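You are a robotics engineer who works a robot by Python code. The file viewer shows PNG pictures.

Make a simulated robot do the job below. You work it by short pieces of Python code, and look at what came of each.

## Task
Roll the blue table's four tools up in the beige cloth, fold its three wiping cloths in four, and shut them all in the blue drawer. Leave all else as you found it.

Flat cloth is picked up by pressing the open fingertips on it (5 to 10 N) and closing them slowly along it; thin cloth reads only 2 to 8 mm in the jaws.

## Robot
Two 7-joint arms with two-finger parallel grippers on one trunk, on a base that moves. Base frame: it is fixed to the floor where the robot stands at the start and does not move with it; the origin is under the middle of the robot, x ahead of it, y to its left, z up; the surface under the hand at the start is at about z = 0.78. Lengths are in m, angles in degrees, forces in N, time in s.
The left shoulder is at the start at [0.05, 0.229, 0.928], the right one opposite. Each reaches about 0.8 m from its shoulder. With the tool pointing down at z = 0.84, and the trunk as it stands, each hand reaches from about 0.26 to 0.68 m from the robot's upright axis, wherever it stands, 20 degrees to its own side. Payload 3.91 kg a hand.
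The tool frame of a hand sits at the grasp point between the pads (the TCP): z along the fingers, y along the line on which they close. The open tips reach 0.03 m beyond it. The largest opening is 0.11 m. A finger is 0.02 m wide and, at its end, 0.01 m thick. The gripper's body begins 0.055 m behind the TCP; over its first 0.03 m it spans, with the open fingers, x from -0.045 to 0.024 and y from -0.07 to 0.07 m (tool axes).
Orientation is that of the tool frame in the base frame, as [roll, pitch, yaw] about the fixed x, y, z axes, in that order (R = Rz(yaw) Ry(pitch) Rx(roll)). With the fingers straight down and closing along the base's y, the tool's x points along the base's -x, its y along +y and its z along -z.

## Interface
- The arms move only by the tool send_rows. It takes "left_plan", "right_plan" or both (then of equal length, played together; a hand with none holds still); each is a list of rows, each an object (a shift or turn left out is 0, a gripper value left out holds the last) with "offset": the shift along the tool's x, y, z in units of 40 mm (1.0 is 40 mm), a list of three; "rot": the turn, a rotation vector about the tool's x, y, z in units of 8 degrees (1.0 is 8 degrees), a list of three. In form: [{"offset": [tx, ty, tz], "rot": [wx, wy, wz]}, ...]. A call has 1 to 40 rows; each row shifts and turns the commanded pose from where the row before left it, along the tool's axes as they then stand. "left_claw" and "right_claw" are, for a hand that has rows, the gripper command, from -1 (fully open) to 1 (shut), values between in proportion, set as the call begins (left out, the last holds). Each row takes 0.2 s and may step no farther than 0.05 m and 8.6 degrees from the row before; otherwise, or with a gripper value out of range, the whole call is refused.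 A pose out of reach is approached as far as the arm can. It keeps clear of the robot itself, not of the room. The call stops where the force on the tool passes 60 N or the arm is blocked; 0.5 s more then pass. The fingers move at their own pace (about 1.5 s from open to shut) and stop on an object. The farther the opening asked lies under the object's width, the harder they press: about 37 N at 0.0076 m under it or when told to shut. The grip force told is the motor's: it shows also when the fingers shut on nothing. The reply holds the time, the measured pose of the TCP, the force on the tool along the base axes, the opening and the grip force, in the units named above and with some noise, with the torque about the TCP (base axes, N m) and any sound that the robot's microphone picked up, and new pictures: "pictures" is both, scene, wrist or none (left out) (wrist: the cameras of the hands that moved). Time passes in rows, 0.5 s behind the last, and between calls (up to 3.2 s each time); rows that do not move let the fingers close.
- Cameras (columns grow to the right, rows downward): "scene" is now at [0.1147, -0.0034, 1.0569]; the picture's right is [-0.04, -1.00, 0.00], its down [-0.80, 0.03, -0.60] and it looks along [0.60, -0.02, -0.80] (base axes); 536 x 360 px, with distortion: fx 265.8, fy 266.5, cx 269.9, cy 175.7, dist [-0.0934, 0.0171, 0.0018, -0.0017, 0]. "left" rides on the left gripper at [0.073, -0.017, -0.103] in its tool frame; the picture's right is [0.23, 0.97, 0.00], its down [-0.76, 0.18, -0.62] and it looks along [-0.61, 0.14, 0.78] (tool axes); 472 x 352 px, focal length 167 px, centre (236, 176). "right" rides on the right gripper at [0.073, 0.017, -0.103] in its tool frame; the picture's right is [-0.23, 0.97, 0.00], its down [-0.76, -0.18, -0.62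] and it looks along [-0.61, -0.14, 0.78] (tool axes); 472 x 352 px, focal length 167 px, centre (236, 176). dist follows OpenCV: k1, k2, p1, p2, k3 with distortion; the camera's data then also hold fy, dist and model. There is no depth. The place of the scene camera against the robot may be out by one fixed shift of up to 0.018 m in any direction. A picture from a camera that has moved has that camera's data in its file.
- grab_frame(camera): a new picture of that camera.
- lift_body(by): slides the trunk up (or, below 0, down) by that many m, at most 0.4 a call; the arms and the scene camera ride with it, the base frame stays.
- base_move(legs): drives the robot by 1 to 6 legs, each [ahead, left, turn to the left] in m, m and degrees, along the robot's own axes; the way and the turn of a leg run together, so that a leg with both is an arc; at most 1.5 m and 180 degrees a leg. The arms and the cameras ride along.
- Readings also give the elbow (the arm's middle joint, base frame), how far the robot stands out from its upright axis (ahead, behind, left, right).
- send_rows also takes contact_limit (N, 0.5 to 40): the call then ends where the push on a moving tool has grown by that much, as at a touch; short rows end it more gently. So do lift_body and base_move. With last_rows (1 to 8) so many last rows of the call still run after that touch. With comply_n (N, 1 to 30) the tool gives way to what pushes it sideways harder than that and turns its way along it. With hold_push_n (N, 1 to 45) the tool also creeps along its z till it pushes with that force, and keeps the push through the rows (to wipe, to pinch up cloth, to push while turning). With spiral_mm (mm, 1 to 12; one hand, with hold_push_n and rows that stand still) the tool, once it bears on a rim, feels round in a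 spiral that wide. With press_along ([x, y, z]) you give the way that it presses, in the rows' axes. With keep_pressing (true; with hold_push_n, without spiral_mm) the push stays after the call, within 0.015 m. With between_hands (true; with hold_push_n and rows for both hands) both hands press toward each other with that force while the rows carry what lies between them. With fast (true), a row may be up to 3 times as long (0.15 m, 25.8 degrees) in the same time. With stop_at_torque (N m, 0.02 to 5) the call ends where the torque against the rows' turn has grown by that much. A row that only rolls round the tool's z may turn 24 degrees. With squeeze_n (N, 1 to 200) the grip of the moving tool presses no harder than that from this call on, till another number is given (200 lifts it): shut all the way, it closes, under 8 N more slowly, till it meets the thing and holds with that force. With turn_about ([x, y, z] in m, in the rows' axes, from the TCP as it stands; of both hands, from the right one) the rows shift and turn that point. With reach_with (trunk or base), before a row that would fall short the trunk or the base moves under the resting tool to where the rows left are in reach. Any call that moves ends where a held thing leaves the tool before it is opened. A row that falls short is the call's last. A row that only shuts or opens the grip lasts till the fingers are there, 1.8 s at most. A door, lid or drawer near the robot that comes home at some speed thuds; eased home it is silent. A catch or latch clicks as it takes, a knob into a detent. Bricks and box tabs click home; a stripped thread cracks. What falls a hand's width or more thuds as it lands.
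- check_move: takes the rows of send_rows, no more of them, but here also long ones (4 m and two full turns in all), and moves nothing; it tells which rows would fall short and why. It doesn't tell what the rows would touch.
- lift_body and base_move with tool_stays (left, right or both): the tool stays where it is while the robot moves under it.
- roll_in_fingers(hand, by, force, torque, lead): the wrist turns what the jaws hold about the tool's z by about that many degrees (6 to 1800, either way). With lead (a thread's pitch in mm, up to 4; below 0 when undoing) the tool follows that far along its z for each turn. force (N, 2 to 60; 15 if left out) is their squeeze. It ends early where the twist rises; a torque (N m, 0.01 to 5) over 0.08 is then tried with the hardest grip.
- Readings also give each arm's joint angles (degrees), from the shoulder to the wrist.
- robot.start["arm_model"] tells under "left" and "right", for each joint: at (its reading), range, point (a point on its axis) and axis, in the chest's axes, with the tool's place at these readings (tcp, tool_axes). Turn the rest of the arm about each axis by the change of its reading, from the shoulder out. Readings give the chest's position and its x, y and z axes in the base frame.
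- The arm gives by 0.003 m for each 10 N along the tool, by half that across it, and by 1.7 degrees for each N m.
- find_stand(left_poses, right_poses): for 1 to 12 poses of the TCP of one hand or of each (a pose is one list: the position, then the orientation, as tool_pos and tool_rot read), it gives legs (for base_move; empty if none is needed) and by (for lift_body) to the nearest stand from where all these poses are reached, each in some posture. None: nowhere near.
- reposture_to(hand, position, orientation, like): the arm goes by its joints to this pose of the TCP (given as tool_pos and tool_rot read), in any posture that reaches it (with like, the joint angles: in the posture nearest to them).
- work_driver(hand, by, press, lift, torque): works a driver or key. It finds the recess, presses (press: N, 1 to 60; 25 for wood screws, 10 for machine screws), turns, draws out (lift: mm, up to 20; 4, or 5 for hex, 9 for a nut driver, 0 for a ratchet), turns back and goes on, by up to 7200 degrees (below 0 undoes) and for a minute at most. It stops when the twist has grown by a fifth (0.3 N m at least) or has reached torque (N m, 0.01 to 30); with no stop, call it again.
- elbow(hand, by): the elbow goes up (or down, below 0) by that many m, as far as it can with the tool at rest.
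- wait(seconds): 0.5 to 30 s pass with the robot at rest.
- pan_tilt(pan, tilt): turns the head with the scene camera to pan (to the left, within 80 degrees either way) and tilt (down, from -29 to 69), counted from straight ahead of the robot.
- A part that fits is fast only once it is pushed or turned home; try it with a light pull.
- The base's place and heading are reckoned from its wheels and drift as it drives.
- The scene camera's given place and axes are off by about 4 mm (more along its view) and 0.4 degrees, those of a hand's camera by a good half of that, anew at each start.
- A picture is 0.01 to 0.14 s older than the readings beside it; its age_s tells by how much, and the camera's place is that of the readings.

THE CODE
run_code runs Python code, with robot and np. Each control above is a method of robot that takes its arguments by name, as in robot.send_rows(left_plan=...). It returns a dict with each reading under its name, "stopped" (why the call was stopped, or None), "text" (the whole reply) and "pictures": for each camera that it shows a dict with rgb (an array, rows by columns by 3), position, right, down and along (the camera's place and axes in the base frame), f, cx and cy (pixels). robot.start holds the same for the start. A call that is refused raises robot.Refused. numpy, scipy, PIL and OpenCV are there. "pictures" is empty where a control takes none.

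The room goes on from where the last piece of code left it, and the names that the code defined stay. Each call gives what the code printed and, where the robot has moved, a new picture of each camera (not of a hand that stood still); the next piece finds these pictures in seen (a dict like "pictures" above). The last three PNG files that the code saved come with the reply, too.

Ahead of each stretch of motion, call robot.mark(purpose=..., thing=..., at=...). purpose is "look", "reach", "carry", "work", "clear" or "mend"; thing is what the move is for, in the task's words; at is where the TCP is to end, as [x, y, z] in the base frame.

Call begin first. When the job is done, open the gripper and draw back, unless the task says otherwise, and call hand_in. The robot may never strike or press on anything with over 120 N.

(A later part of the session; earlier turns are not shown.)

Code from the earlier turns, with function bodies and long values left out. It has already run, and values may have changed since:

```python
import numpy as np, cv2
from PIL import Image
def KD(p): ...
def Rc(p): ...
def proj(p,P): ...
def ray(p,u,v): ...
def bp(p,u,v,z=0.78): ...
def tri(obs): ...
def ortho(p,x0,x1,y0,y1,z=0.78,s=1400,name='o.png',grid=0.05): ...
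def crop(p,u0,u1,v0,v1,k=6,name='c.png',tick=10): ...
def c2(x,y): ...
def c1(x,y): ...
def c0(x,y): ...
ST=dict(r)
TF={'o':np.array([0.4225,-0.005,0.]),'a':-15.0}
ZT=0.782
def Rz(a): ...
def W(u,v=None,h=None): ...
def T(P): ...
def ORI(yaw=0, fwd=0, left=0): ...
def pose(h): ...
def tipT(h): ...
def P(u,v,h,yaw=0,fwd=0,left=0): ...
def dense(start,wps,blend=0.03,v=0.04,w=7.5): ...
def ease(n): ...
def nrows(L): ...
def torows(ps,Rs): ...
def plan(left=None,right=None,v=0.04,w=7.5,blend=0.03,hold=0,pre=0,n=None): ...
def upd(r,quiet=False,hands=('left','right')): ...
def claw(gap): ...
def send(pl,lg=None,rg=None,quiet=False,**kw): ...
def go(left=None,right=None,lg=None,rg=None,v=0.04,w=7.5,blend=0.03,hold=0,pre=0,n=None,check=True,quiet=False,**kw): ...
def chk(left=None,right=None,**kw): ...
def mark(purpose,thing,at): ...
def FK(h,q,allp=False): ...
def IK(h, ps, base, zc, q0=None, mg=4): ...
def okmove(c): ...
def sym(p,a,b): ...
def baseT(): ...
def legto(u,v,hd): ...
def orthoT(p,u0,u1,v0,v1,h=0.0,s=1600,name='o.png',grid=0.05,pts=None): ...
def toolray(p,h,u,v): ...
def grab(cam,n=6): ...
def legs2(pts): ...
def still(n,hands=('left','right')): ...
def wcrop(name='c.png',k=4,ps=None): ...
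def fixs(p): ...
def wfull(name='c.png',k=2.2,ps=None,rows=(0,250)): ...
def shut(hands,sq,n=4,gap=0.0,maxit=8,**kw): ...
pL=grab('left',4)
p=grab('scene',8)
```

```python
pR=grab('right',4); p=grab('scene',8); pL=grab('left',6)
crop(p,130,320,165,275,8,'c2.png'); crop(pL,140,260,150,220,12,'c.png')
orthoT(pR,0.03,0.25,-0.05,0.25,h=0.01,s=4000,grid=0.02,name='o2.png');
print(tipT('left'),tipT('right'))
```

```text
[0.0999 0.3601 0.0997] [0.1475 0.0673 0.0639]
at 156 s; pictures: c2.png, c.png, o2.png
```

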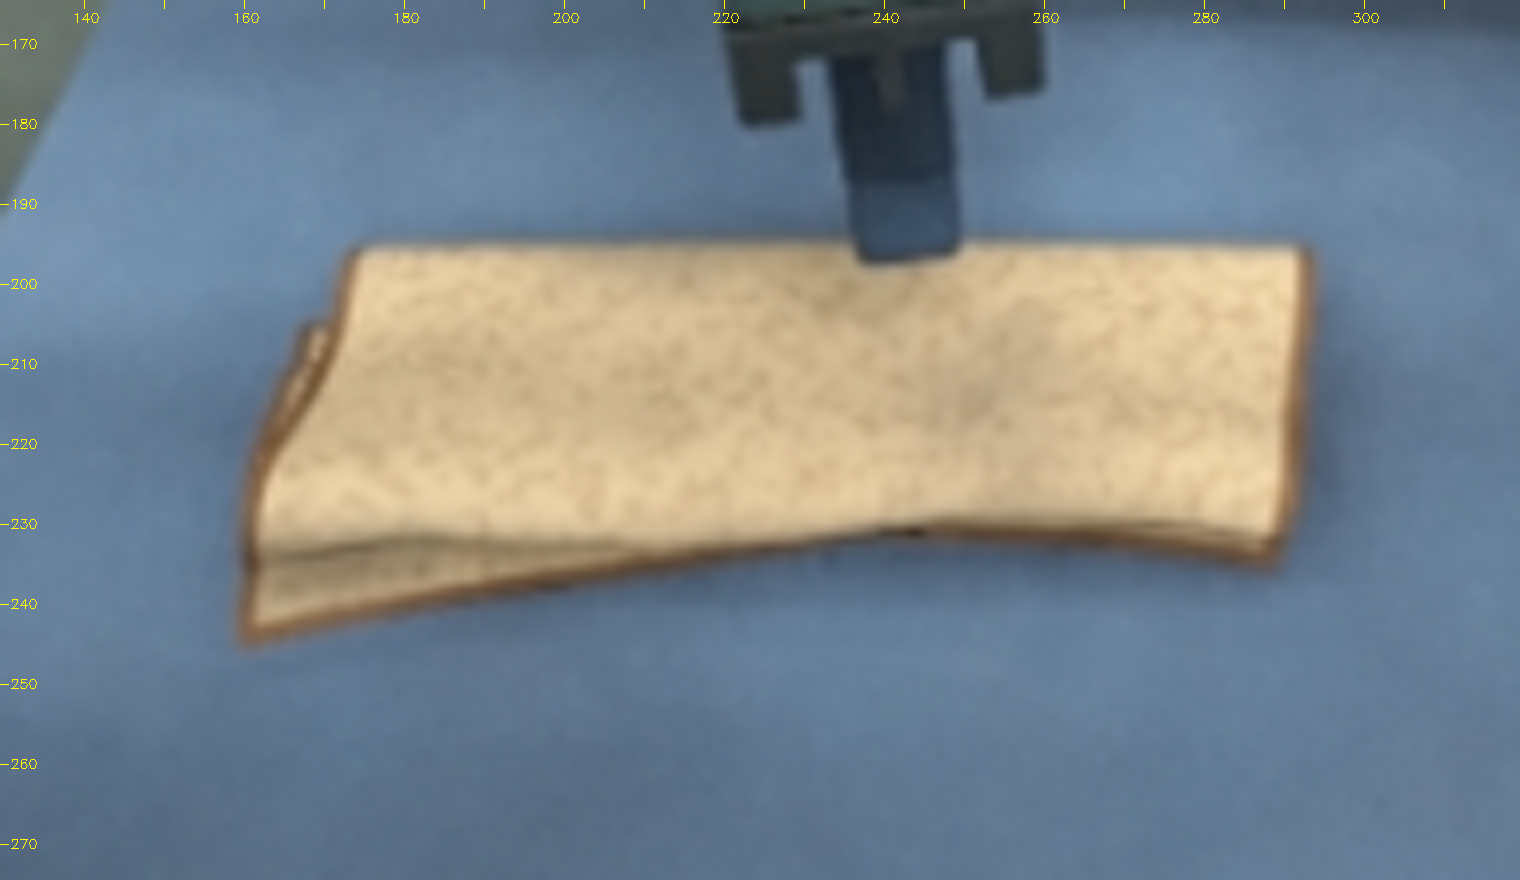

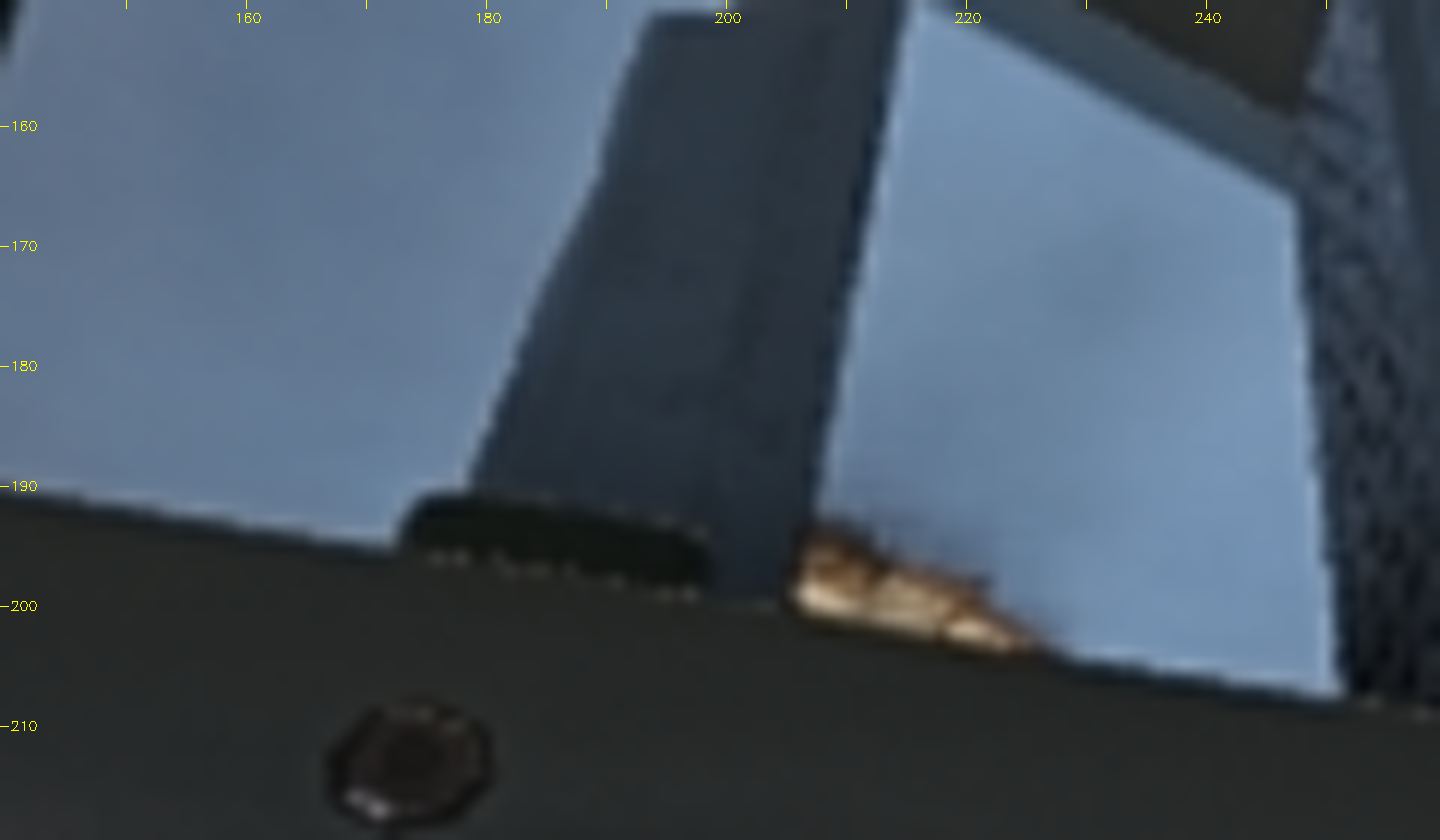

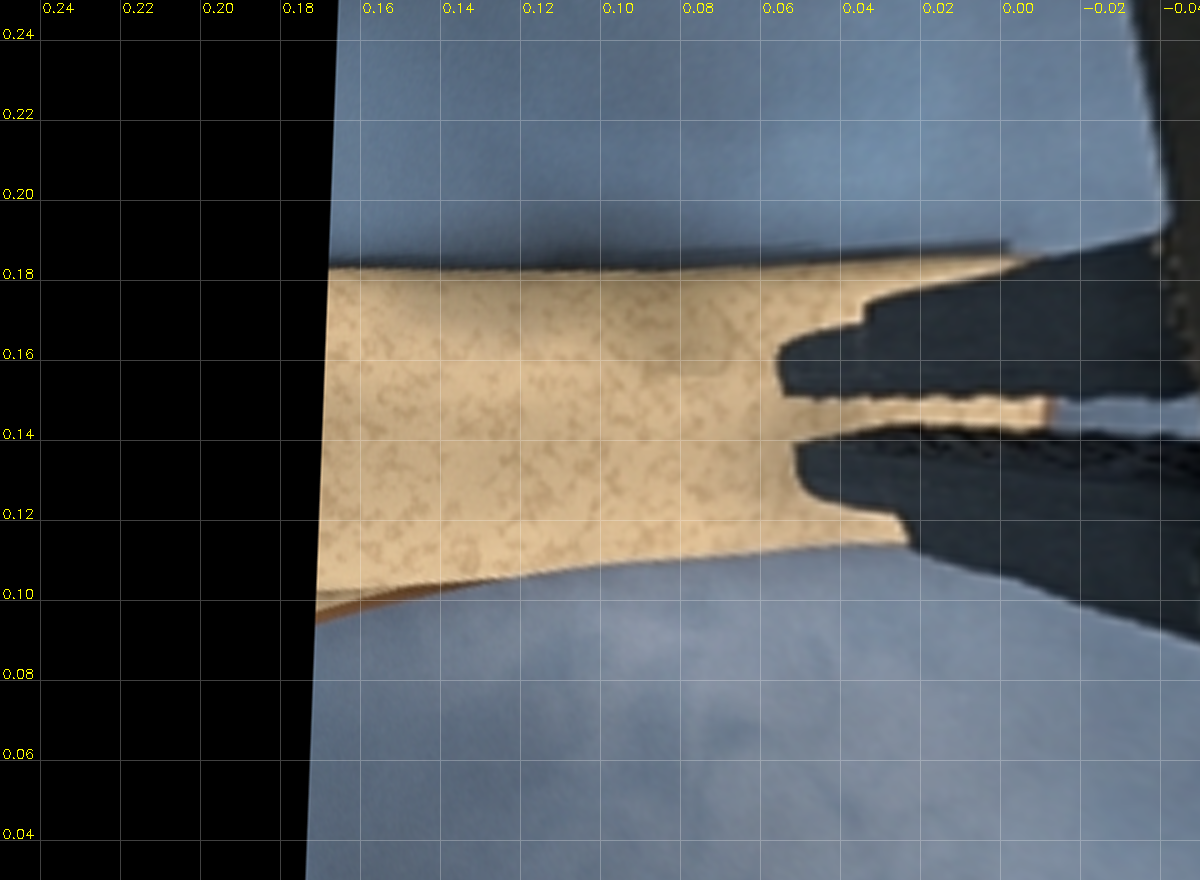

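```python
tg=P(0.155,0.275,0.055,-90,0,-50)
mark("look","tool roll",tg)
c=chk(left=[tg])
if okmove(c):
    go(left=[tg],lg=0.085)
    pL=grab('left',8)
    print(T(pL['position']),proj(pL,W(0.145,0.21,0.01)))
    u0,v0=proj(pL,W(0.145,0.21,0.01))[0].astype(int)
    crop(pL,u0-60,u0+60,v0-40,v0+45,12,'c.png')
```

```text
9 every row is in reach
t 158.5 stopped: None
  left tip [0.1553 0.2752 0.0554] gap 0.0846 gf 0.0 F [0.6, -0.6, 0.6] q [98.1, 75.0, -106.4, 100.2, 140.6, -65.9, -81.3]
   ["left joints allow a turn about the tool's z of: [90.0, -260.0]"]
[0.1379 0.4237 0.0838] [[226.5027 122.3887]]
at 159 s; pictures: scene, left, c.png
```

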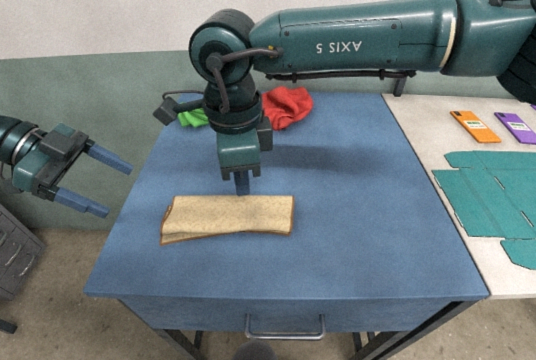

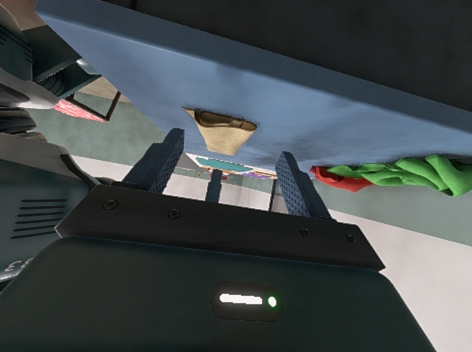

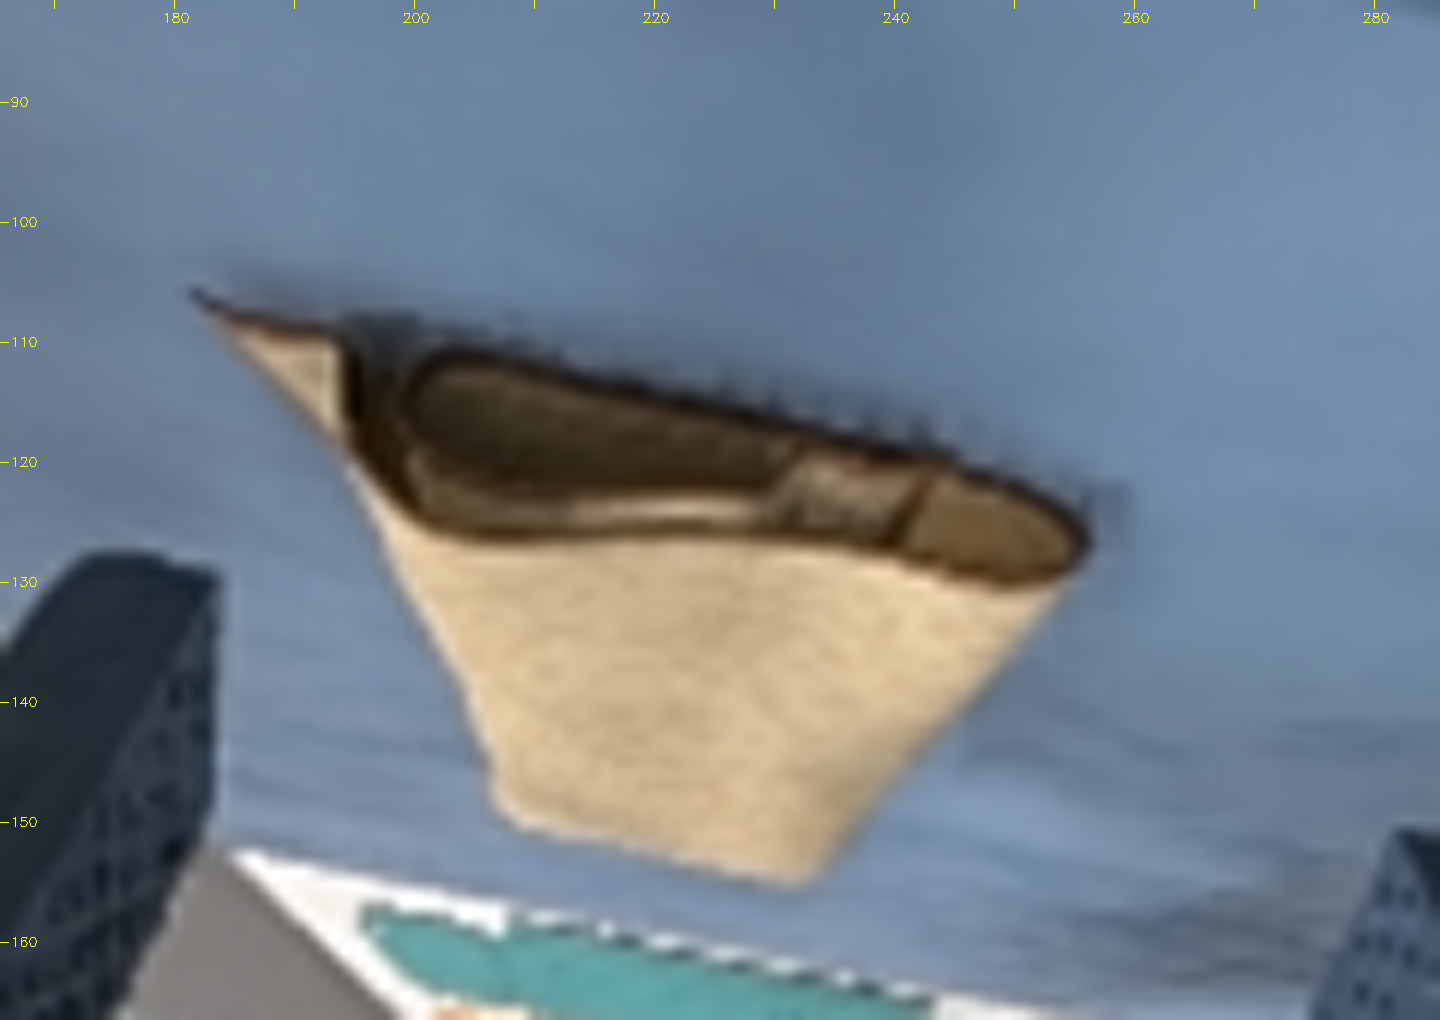

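```python
def section(p,v,u0,u1,h0=-0.01,h1=0.05,s=9000,name='c.png',gam=0.6):
    H=int((h1-h0)*s);Wd=int((u1-u0)*s)
    Hh,U=np.meshgrid(h1-np.arange(H)/s,u0+np.arange(Wd)/s,indexing='ij')
    Pw=TF['o']+Rz(TF['a']).apply(np.stack([U.ravel(),np.full(U.size,v),Hh.ravel()+ZT],1))
    uv=proj(p,Pw).astype(np.float32)
    im=cv2.remap(p['rgb'],uv[:,0].reshape(H,Wd),uv[:,1].reshape(H,Wd),cv2.INTER_CUBIC)
    im=(255*(im/255.)**gam).astype(np.uint8)
    for x in np.arange(np.ceil(u0/.01)*.01,u1,.01):
        c=int((x-u0)*s); cv2.line(im,(c,0),(c,10),(255,255,0),1); cv2.putText(im,'%.2f'%x,(c-15,24),0,0.45,(255,255,0),1)
    for x in np.arange(np.ceil(h0/.01)*.01,h1,.01):
        c=int((h1-x)*s); cv2.line(im,(0,c),(10,c),(255,255,0),1); cv2.putText(im,'%.2f'%x,(12,c+4),0,0.45,(255,255,0),1)
    if name: Image.fromarray(im).save(name)
    return im
ps=fixs(p)
for o in ([(ps,159.5,245),(pL,181,106)],[(ps,167.5,205),(pL,242,122)]):
    X,e=tri(o); print(T(X),np.round(e,4))
section(pL,0.205,0.07,0.21);
```

```text
[ 0.0845  0.2036 -0.0002] [0.0004 0.0004]
[0.1637 0.2116 0.005 ] [0.001 0.001]
at 159 s; pictures: c.png
```

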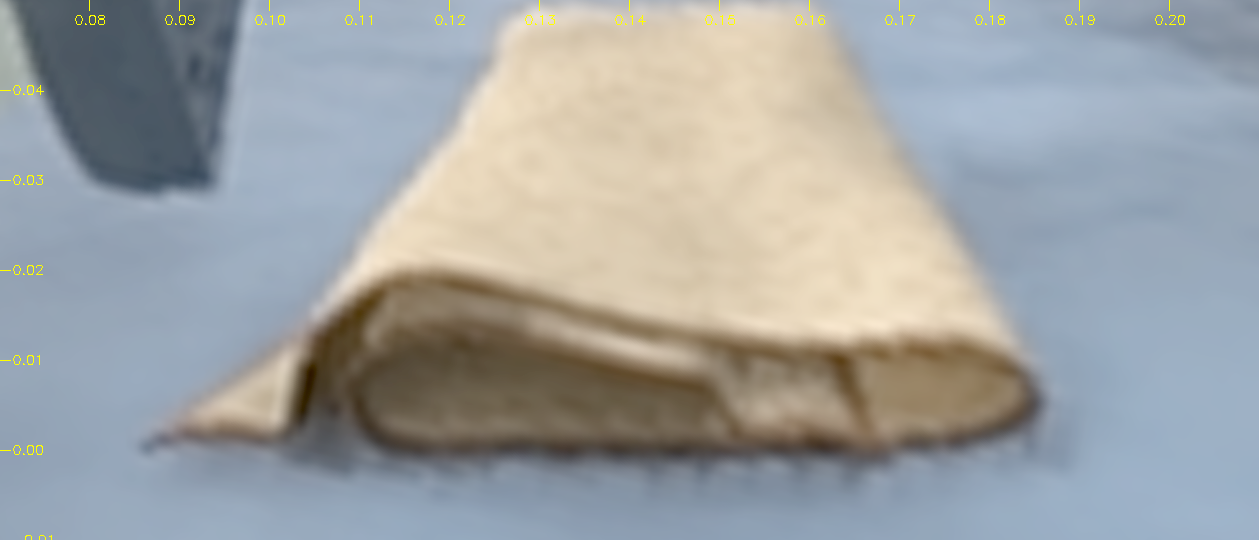

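```python
mark("mend","beige cloth",P(0.108,0.012,0.002,-90))
go(left=[P(0.11,0.23,0.06,-90,0,-15),P(0.096,0.188,0.032,-90)],right=[P(0.105,0.014,0.032,-90)],lg=0.002,rg=0.002,squeeze_n=200,v=0.03,blend=0.015)
pR=grab('right',5); pL=grab('left',5); p=grab('scene',6)
a=orthoT(pL,0.04,0.22,0.08,0.26,h=0.006,s=4500,grid=0.02,name=None);b=orthoT(pR,0.04,0.22,-0.07,0.11,h=0.006,s=4500,grid=0.02,name=None)
Image.fromarray(np.hstack([a[:809],b[:809]])).save('o.png')
for uv in ((289,235.5),(260,232.5),(240,231.5),(200,237.5),(160,245)): print(T(bp(ps,*uv,ZT+0.001)))
```

```text
t 160.8 stopped: None
  left tip [0.0943 0.1882 0.0317] gap 0.0 gf 25.9 F [0.0, -0.3, 0.1] q [113.3, 45.7, -112.5, 124.6, 100.4, -76.8, -16.7]
  right tip [0.1045 0.0137 0.0319] gap 0.0 gf 28.8 F [-0.4, 0.0, 0.0] q [105.4, 18.1, -102.5, 109.5, -78.7, 78.1, -0.6]
   ["left joints allow a turn about the tool's z of: [150.0, -200.0]", "right joints allow a turn about the tool's z of: [210.0, -170.0]"]
[ 0.1067 -0.0055  0.001 ]
[0.1116 0.0422 0.001 ]
[0.1128 0.0754 0.001 ]
[0.0996 0.1398 0.001 ]
[0.0835 0.2022 0.001 ]
at 161 s; pictures: scene, right, left, o.png
```

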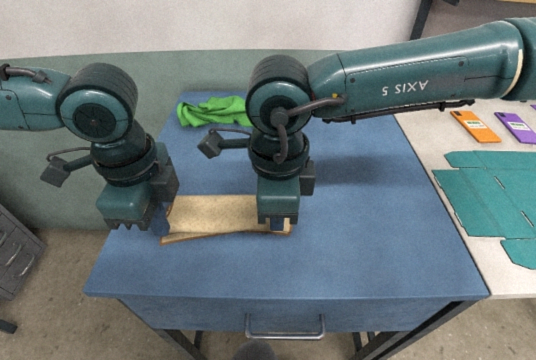

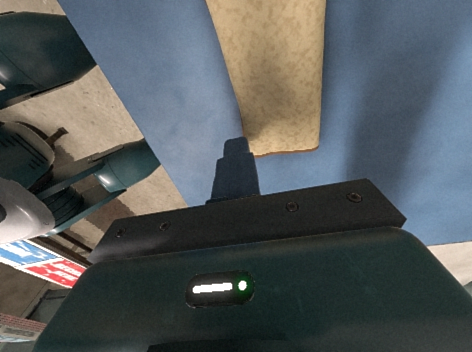

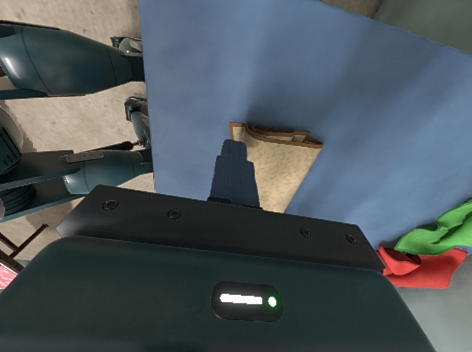

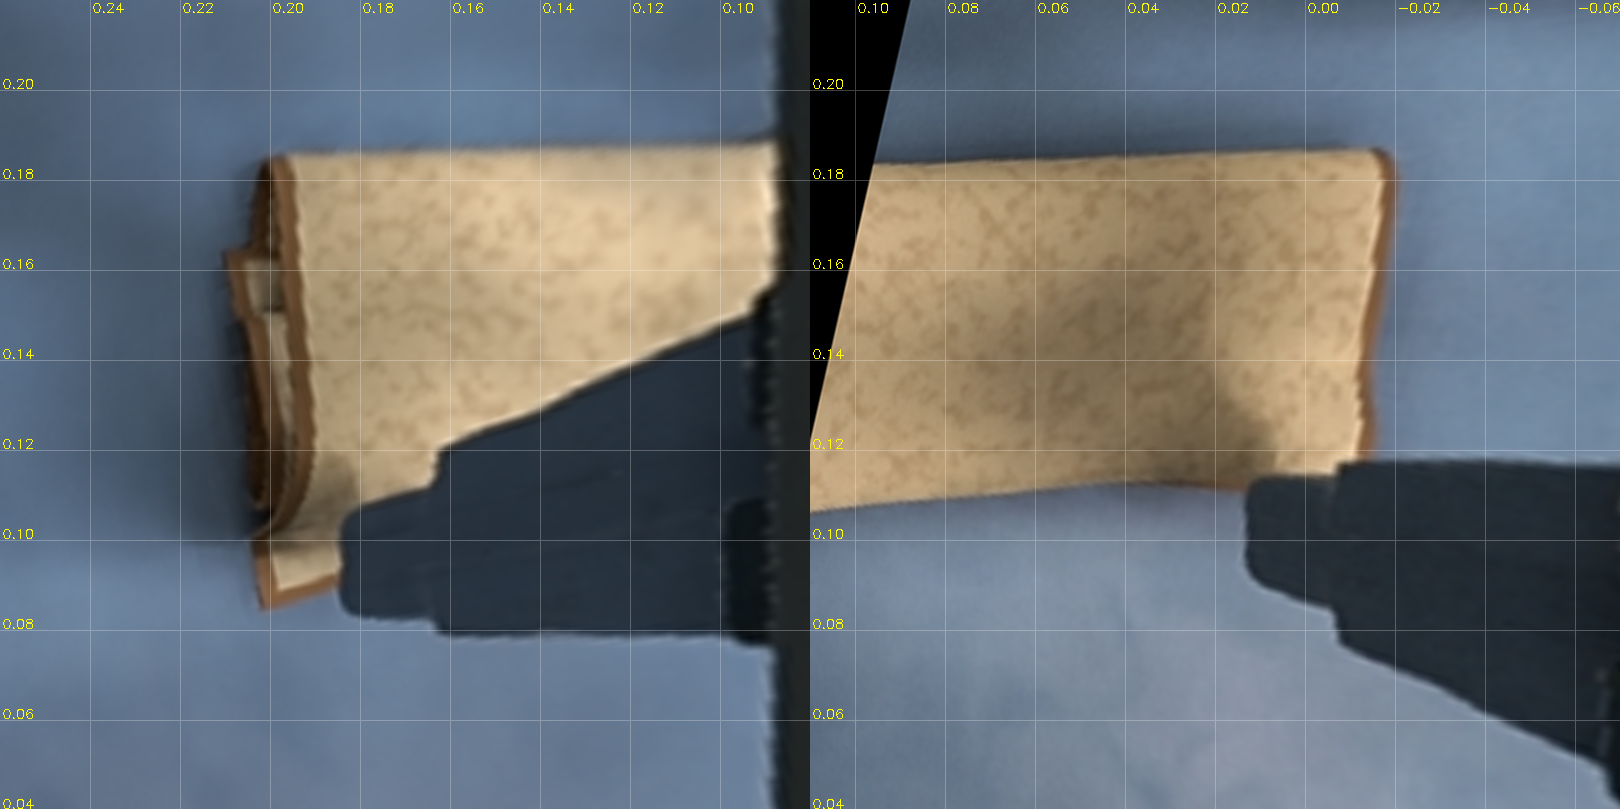

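```python
go(left=[P(0.096,0.187,0.002,-90)],right=[P(0.1095,0.005,0.003,-90)],v=0.008,quiet=True)
send(still(2),hold_push_n=3)
tl,tr=tipT('left'),tipT('right')
go(left=[P(tl[0]-0.022,tl[1],tl[2],-90)],right=[P(tr[0]-0.028,tr[1],tr[2],-90)],v=0.005,hold_push_n=3)
pR=grab('right',5); pL=grab('left',5); p=grab('scene',6)
def two(u0=0.04,u1=0.22,vl=0.08,vr=-0.07,h=0.006,w=0.18,name='o.png'):
    a=orthoT(pL,u0,u1,vl,vl+w,h=h,s=int(810/w),grid=0.02,name=None);b=orthoT(pR,u0,u1,vr,vr+w,h=h,s=int(810/w),grid=0.02,name=None)
    Image.fromarray(np.hstack([a,b])).save(name)
two()
```

```text
t 162.8 stopped: None
  left tip [0.0964 0.1868 0.0007] gap 0.0 gf 26.4 F [-0.4, -0.2, 3.1] q [109.3, 44.9, -114.5, 124.1, 95.5, -73.8, -15.6]
  right tip [0.1089 0.0052 0.0039] gap 0.0 gf 28.2 F [0.4, 0.3, 2.1] q [102.5, 19.1, -105.0, 109.5, -81.9, 76.0, -1.0]
   ["left joints allow a turn about the tool's z of: [150.0, -190.0]", "right joints allow a turn about the tool's z of: [200.0, -170.0]"]
t 165.2 stopped: None
  left tip [0.0743 0.1866 0.0008] gap 0.0 gf 26.3 F [0.6, -1.1, 2.8] q [109.6, 46.3, -114.4, 128.6, 94.8, -74.0, -12.4]
  right tip [0.0818 0.0053 0.0031] gap 0.0 gf 28.4 F [0.9, 0.5, 2.8] q [103.0, 19.2, -104.8, 114.9, -82.9, 75.4, 4.4]
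   ["left joints allow a turn about the tool's z of: [160.0, -180.0]", "right joints allow a turn about the tool's z of: [170.0, -170.0]"]
at 165 s; pictures: scene, right, left, o.png
```

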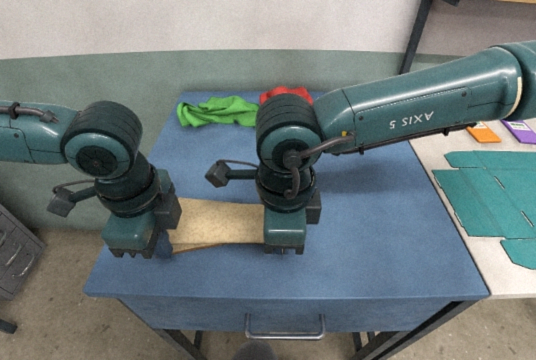

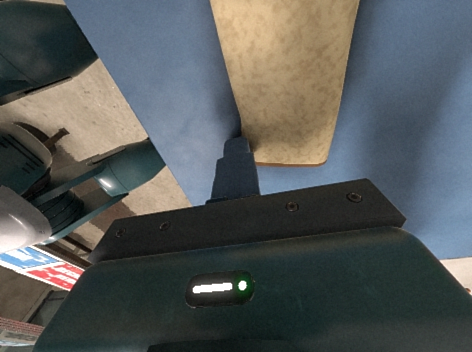

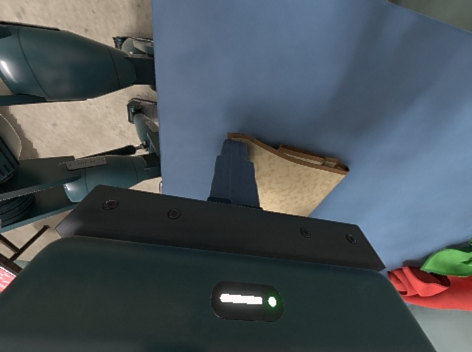

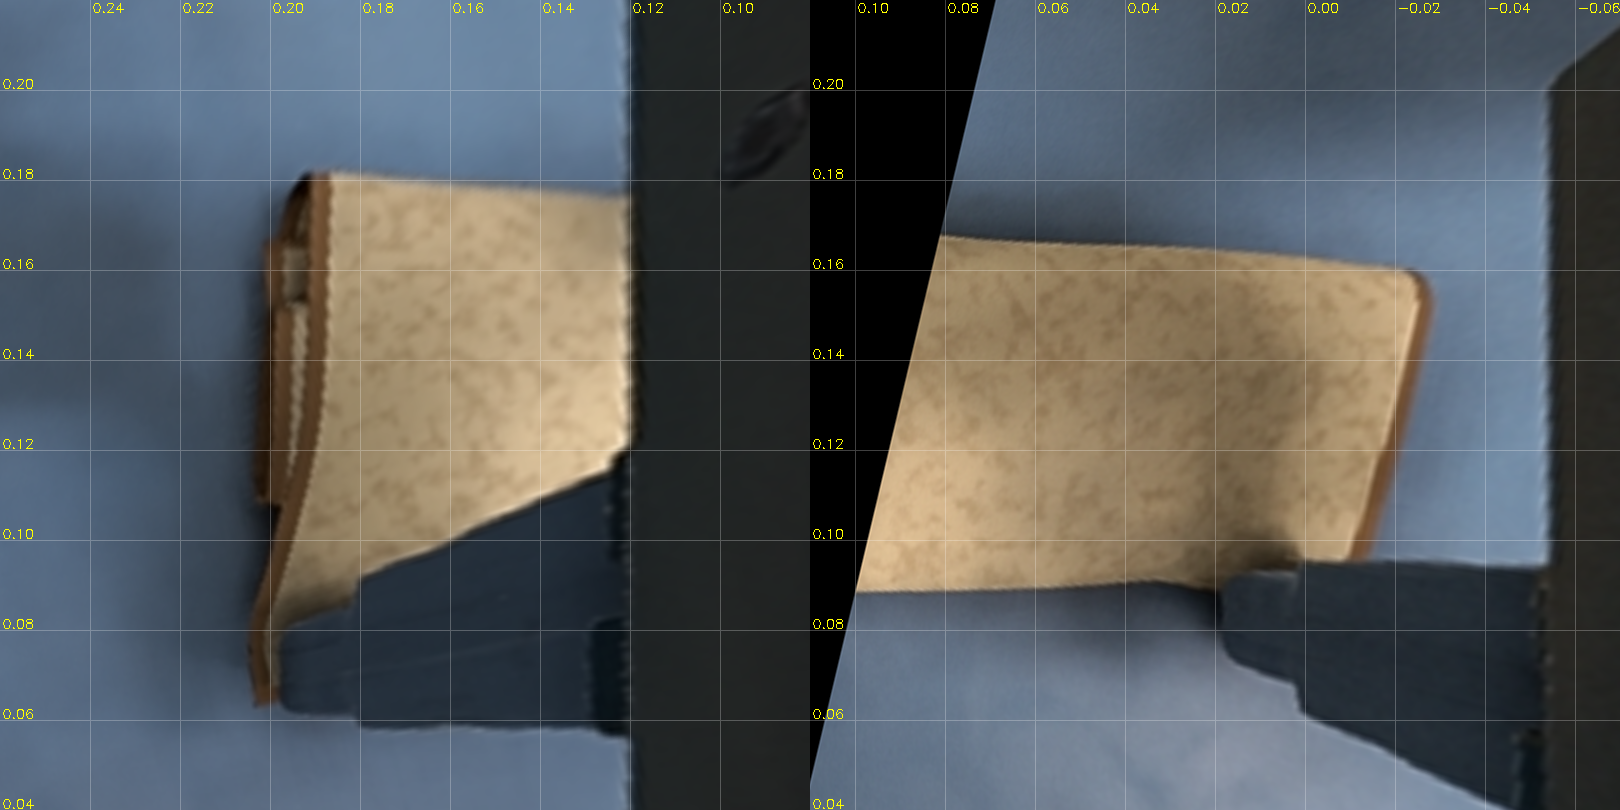

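```python
tl,tr=tipT('left'),tipT('right')
go(right=[P(tr[0],tr[1],0.03,-90),P(0.10,-0.07,0.05,-90)],v=0.025,blend=0.01,quiet=True)
go(left=[P(tl[0]-0.016,tl[1]+0.002,tl[2],-90)],v=0.005,hold_push_n=3)
pR=grab('right',5); pL=grab('left',5); p=grab('scene',8)
two(); crop(p,130,320,175,285,8,'c2.png')
```

```text
t 168.2 stopped: None
  left tip [0.0591 0.1885 0.0006] gap 0.0 gf 25.8 F [0.7, -0.9, 2.7] q [109.8, 47.6, -114.4, 132.0, 93.8, -74.1, -10.1]
   ["left joints allow a turn about the tool's z of: [160.0, -180.0]"]
at 168 s; pictures: scene, right, left, o.png, c2.png
```

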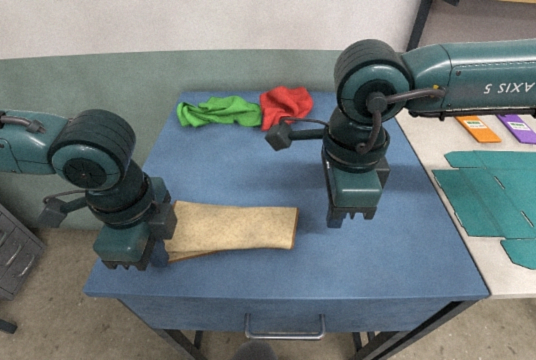

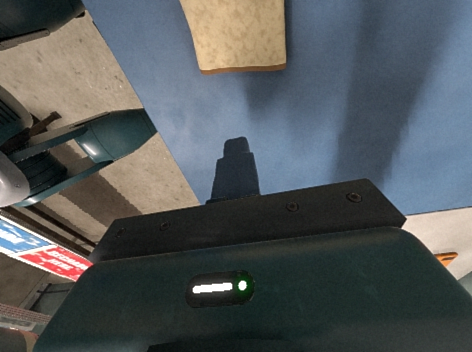

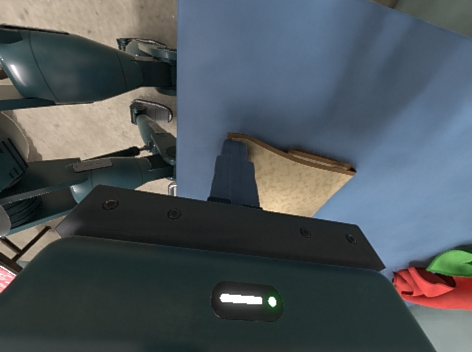

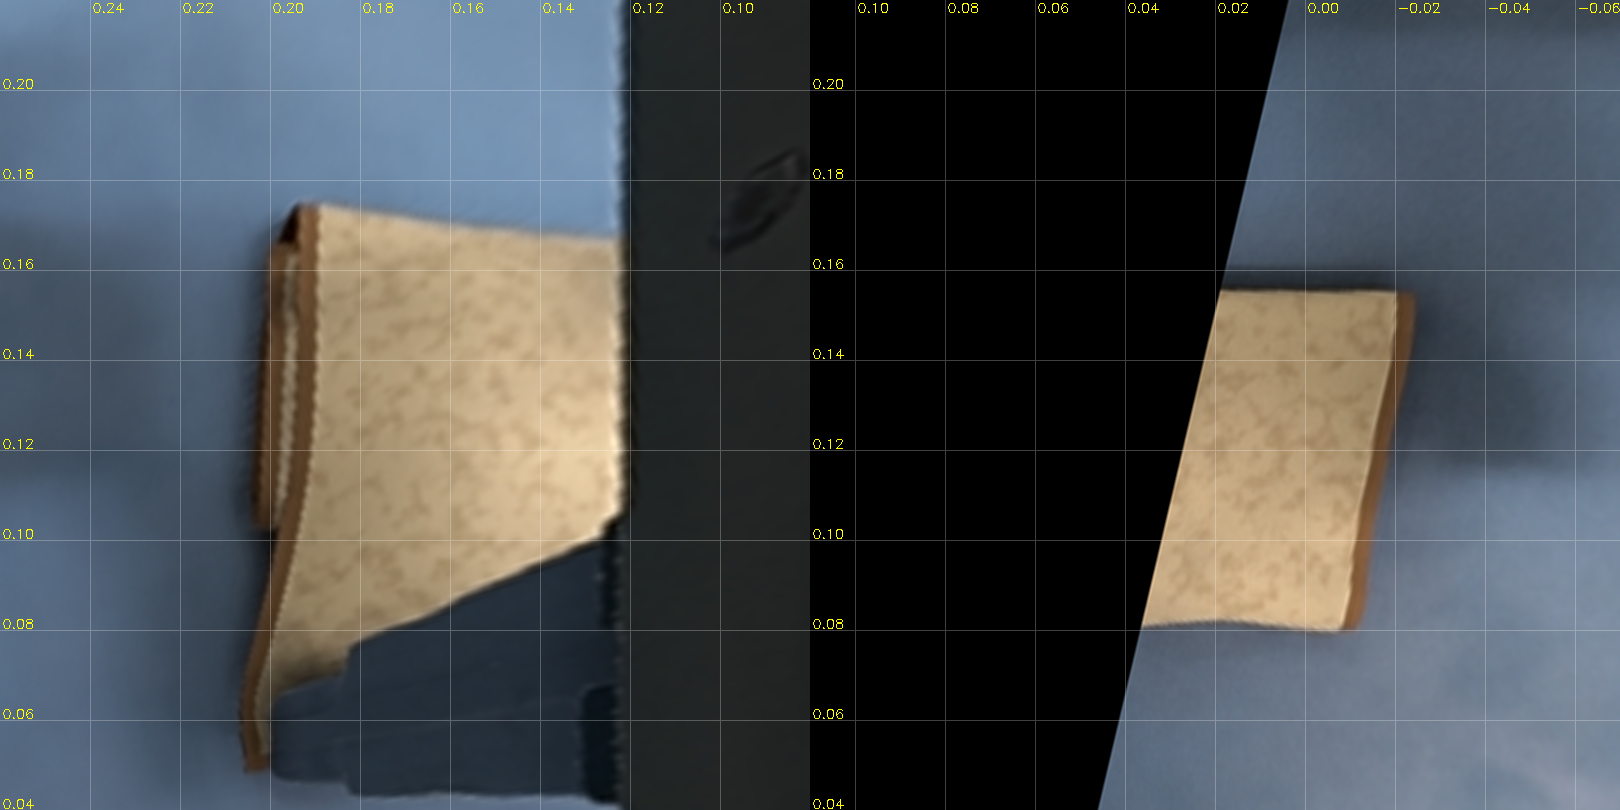

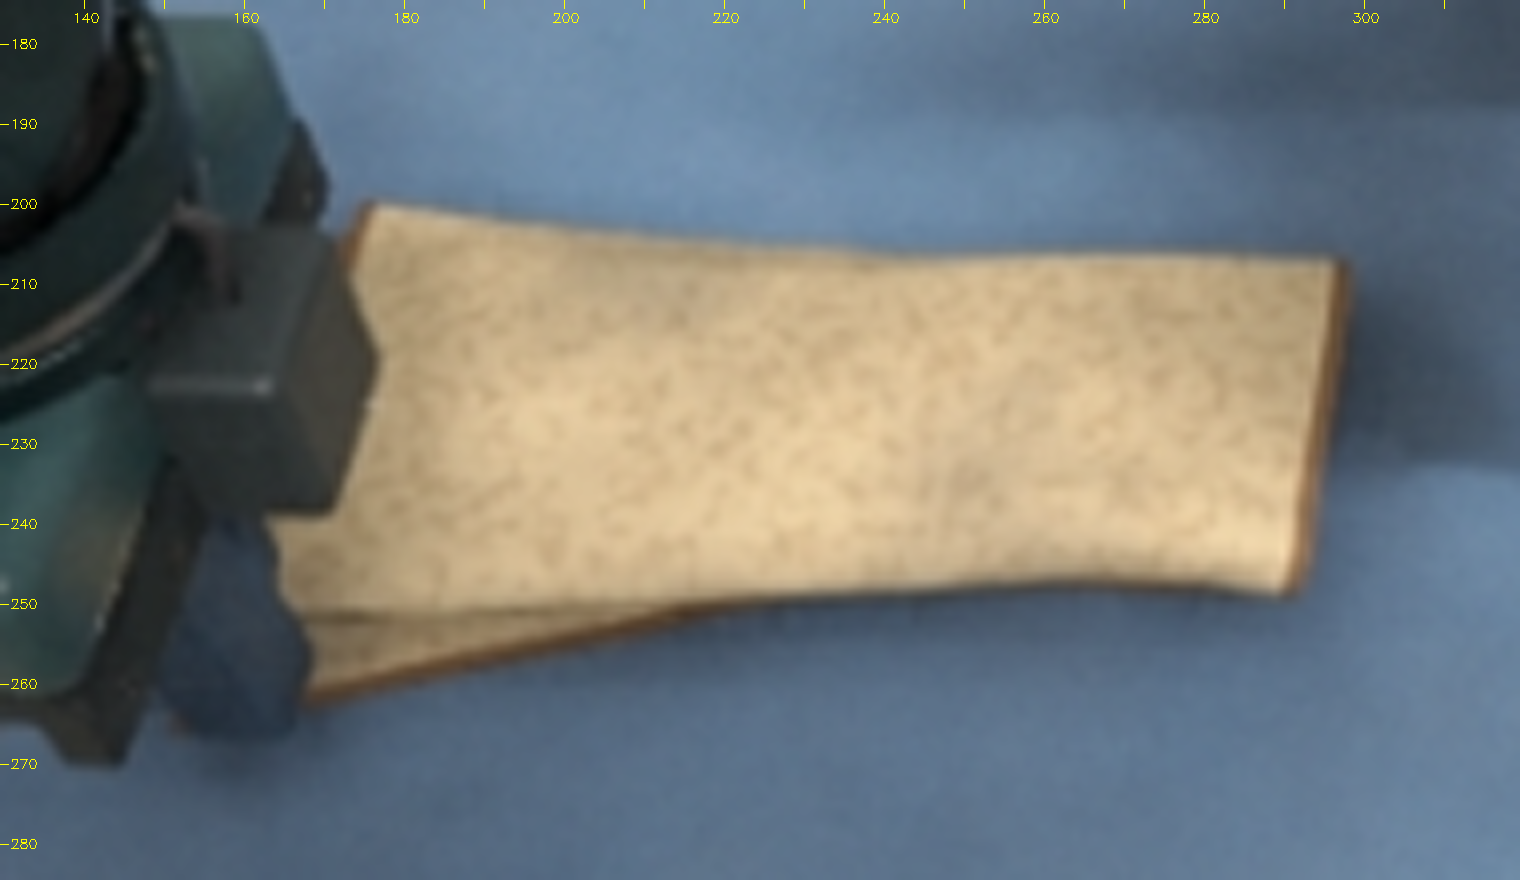

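```python
b=baseT(); print(b, ST['chest position'])
for nm,l,r_ in (('left edge',P(0.26,0.25,0.003,-180),P(0.075,0.25,0.003,-180)),('right edge',P(0.075,-0.25,0.003,0),P(0.26,-0.25,0.003,0))):
    print(nm,IK('left',l,b,1.0176),IK('right',r_,b,1.0176))
    chk(left=[(l[0]+[0,0,.05],l[1])],right=[(r_[0]+[0,0,.05],r_[1])],w=8)
```

```text
[-0.2641  0.0179  0.9   ] [0.1723, 0.0821, 1.0157]
left edge (array([ 100.,   39., -108.,   85.,   99.,  -80., -138.]), 0.0) (array([ 87., -19., -90.,  74., -93.,  87.,  94.]), 29.8)
14 right hand would fall short: row 14 (row 14: joint 2 at its end (1 is at the shoulder); short by 0.01 m and 2.0 degrees; no clear posture reaches the last pose from here; it does with the base -0.071 m ahead and 0.071 to the left; with reach_with the robot looks for a place from which the rows are in reach)
right edge (array([ 87., -19., -90.,  75.,  87., -83.,  93.]), 69.2) (array([  99.,   47., -105.,   86.,  -84.,   82., -141.]), 0.0)
14 left hand would fall short: row 12, 13, 14 (row 12: joint 2 at its end (1 is at the shoulder); short by 0.025 m and 4.0 degrees; no clear posture reaches the last pose from here; it does with the base 0.071 m ahead and -0.071 to the left; with reach_with the robot looks for a place from which the rows are in reach)
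at 168 s; pictures: scene
```

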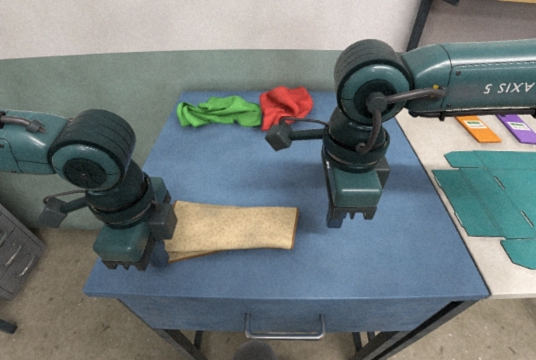

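```python
def pinch(left=None,right=None,push=7,n=5,sq=20):
    hs=[h for h,x in (('left',left),('right',right)) if x is not None]
    go(left=left,right=right,v=0.01,blend=0.004,quiet=True)
    send(still(3,hs),hold_push_n=push,quiet=True)
    shut(hs,7.5,n=n,hold_push_n=push)
    send(still(1,hs),squeeze_n=sq,quiet=True,**{('lg' if h=='left' else 'rg'):0 for h in hs})
mark("mend","beige cloth",P(0.067,0.178,0.0,-90))
go(left=[P(0.059,0.188,0.02,-90),P(0.067,0.178,0.025,-90)],v=0.02,blend=0.005,quiet=True)
go(left=[P(0.067,0.178,0.015,-90)],lg=0.024,n=2,quiet=True)
r=upd(robot.base_move(legs=[[-0.09,0.03,0]],tool_stays='left'),True); print(baseT(),tipT('left'),tipT('right'))
pinch(left=[P(0.067,0.178,0.002,-90)])
go(left=[P(0.068,0.178,0.02,-90,5),P(0.075,0.178,0.05,-90,10)],v=0.012,blend=0.004)
pL=grab('left',4); p=grab('scene',8)
def around(p,u,v,h=0.01,du=100,dv=60,k=7,name='c2.png'):
    a,b=proj(p,W(u,v,h))[0].astype(int); H,Wd=p['rgb'].shape[:2]
    crop(p,max(0,a-du),min(Wd,a+du),max(0,b-dv),min(H,b+dv),k,name)
around(p,0.11,0.09,du=90,dv=50,k=6)
```

```text
[-0.357   0.0502  1.1   ] [0.0651 0.1784 0.0151] [ 0.0069 -0.041   0.0495]
shut [('left', 0.0022, 9.9, array([0.0676, 0.1778, 0.0011]), [0.1, -1.2, 5.9])]
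t 178.9 stopped: None
  left tip [0.0744 0.1787 0.0459] gap 0.0014 gf 17.9 F [0.0, -0.6, -0.2] q [110.4, 36.9, -108.1, 114.6, 93.0, -75.8, -15.2]
   ["left joints allow a turn about the tool's z of: [150.0, -200.0]"]
at 179 s; pictures: scene, right, left, c2.png
```

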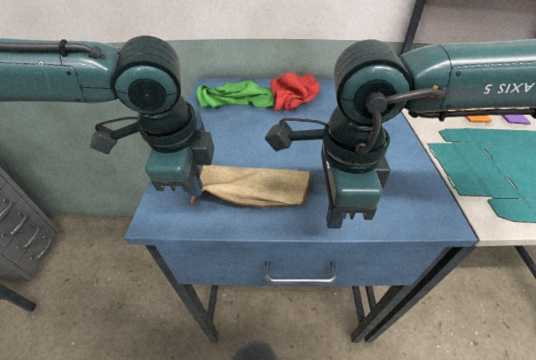

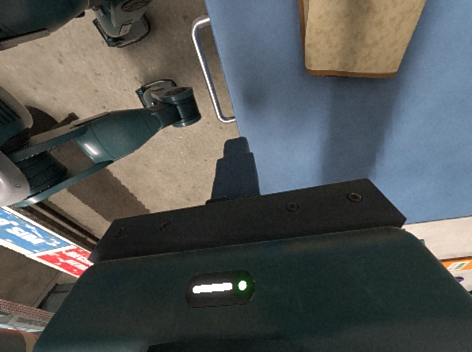

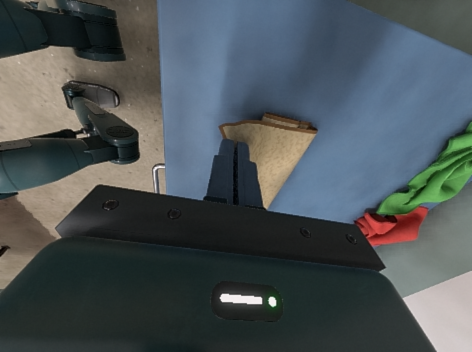

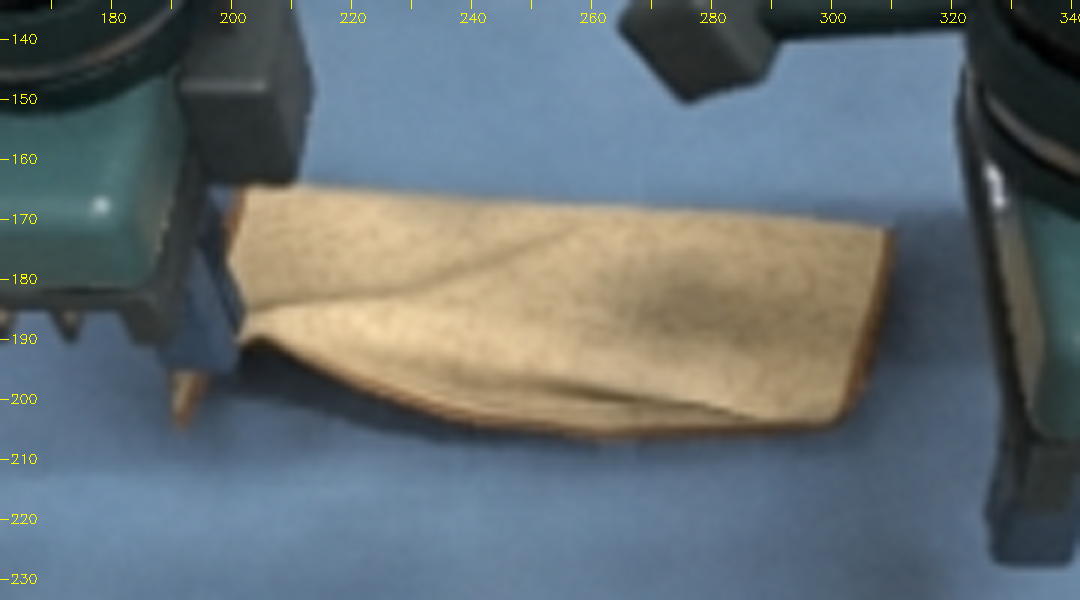

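```python
go(left=[P(0.062,0.184,0.062,-90,10)],right=[P(0.05,-0.015,0.045,-90),P(0.075,0.0,0.035,-90)],rg=0.026,v=0.012,blend=0.008)
pR=grab('right',4);pL=grab('left',4); p=grab('scene',8)
around(p,0.11,0.09,du=90,dv=50,k=6); two(u0=0.03,u1=0.2,vl=0.09,vr=-0.08,h=0.004)
```

```text
t 181.1 stopped: None
  left tip [0.0623 0.183  0.0617] gap 0.0014 gf 18.0 F [0.1, -0.6, -0.1] q [112.3, 38.6, -106.8, 117.2, 94.8, -77.6, -14.6]
  right tip [0.0754 0.0003 0.0349] gap 0.0259 gf 0.0 F [0.0, 0.2, 0.4] q [103.1, 24.4, -101.9, 101.2, -79.5, 81.4, -14.1]
   ["left joints allow a turn about the tool's z of: [150.0, -200.0]", "right joints allow a turn about the tool's z of: [190.0, -150.0]"]
at 181 s; pictures: scene, right, left, c2.png, o.png
```

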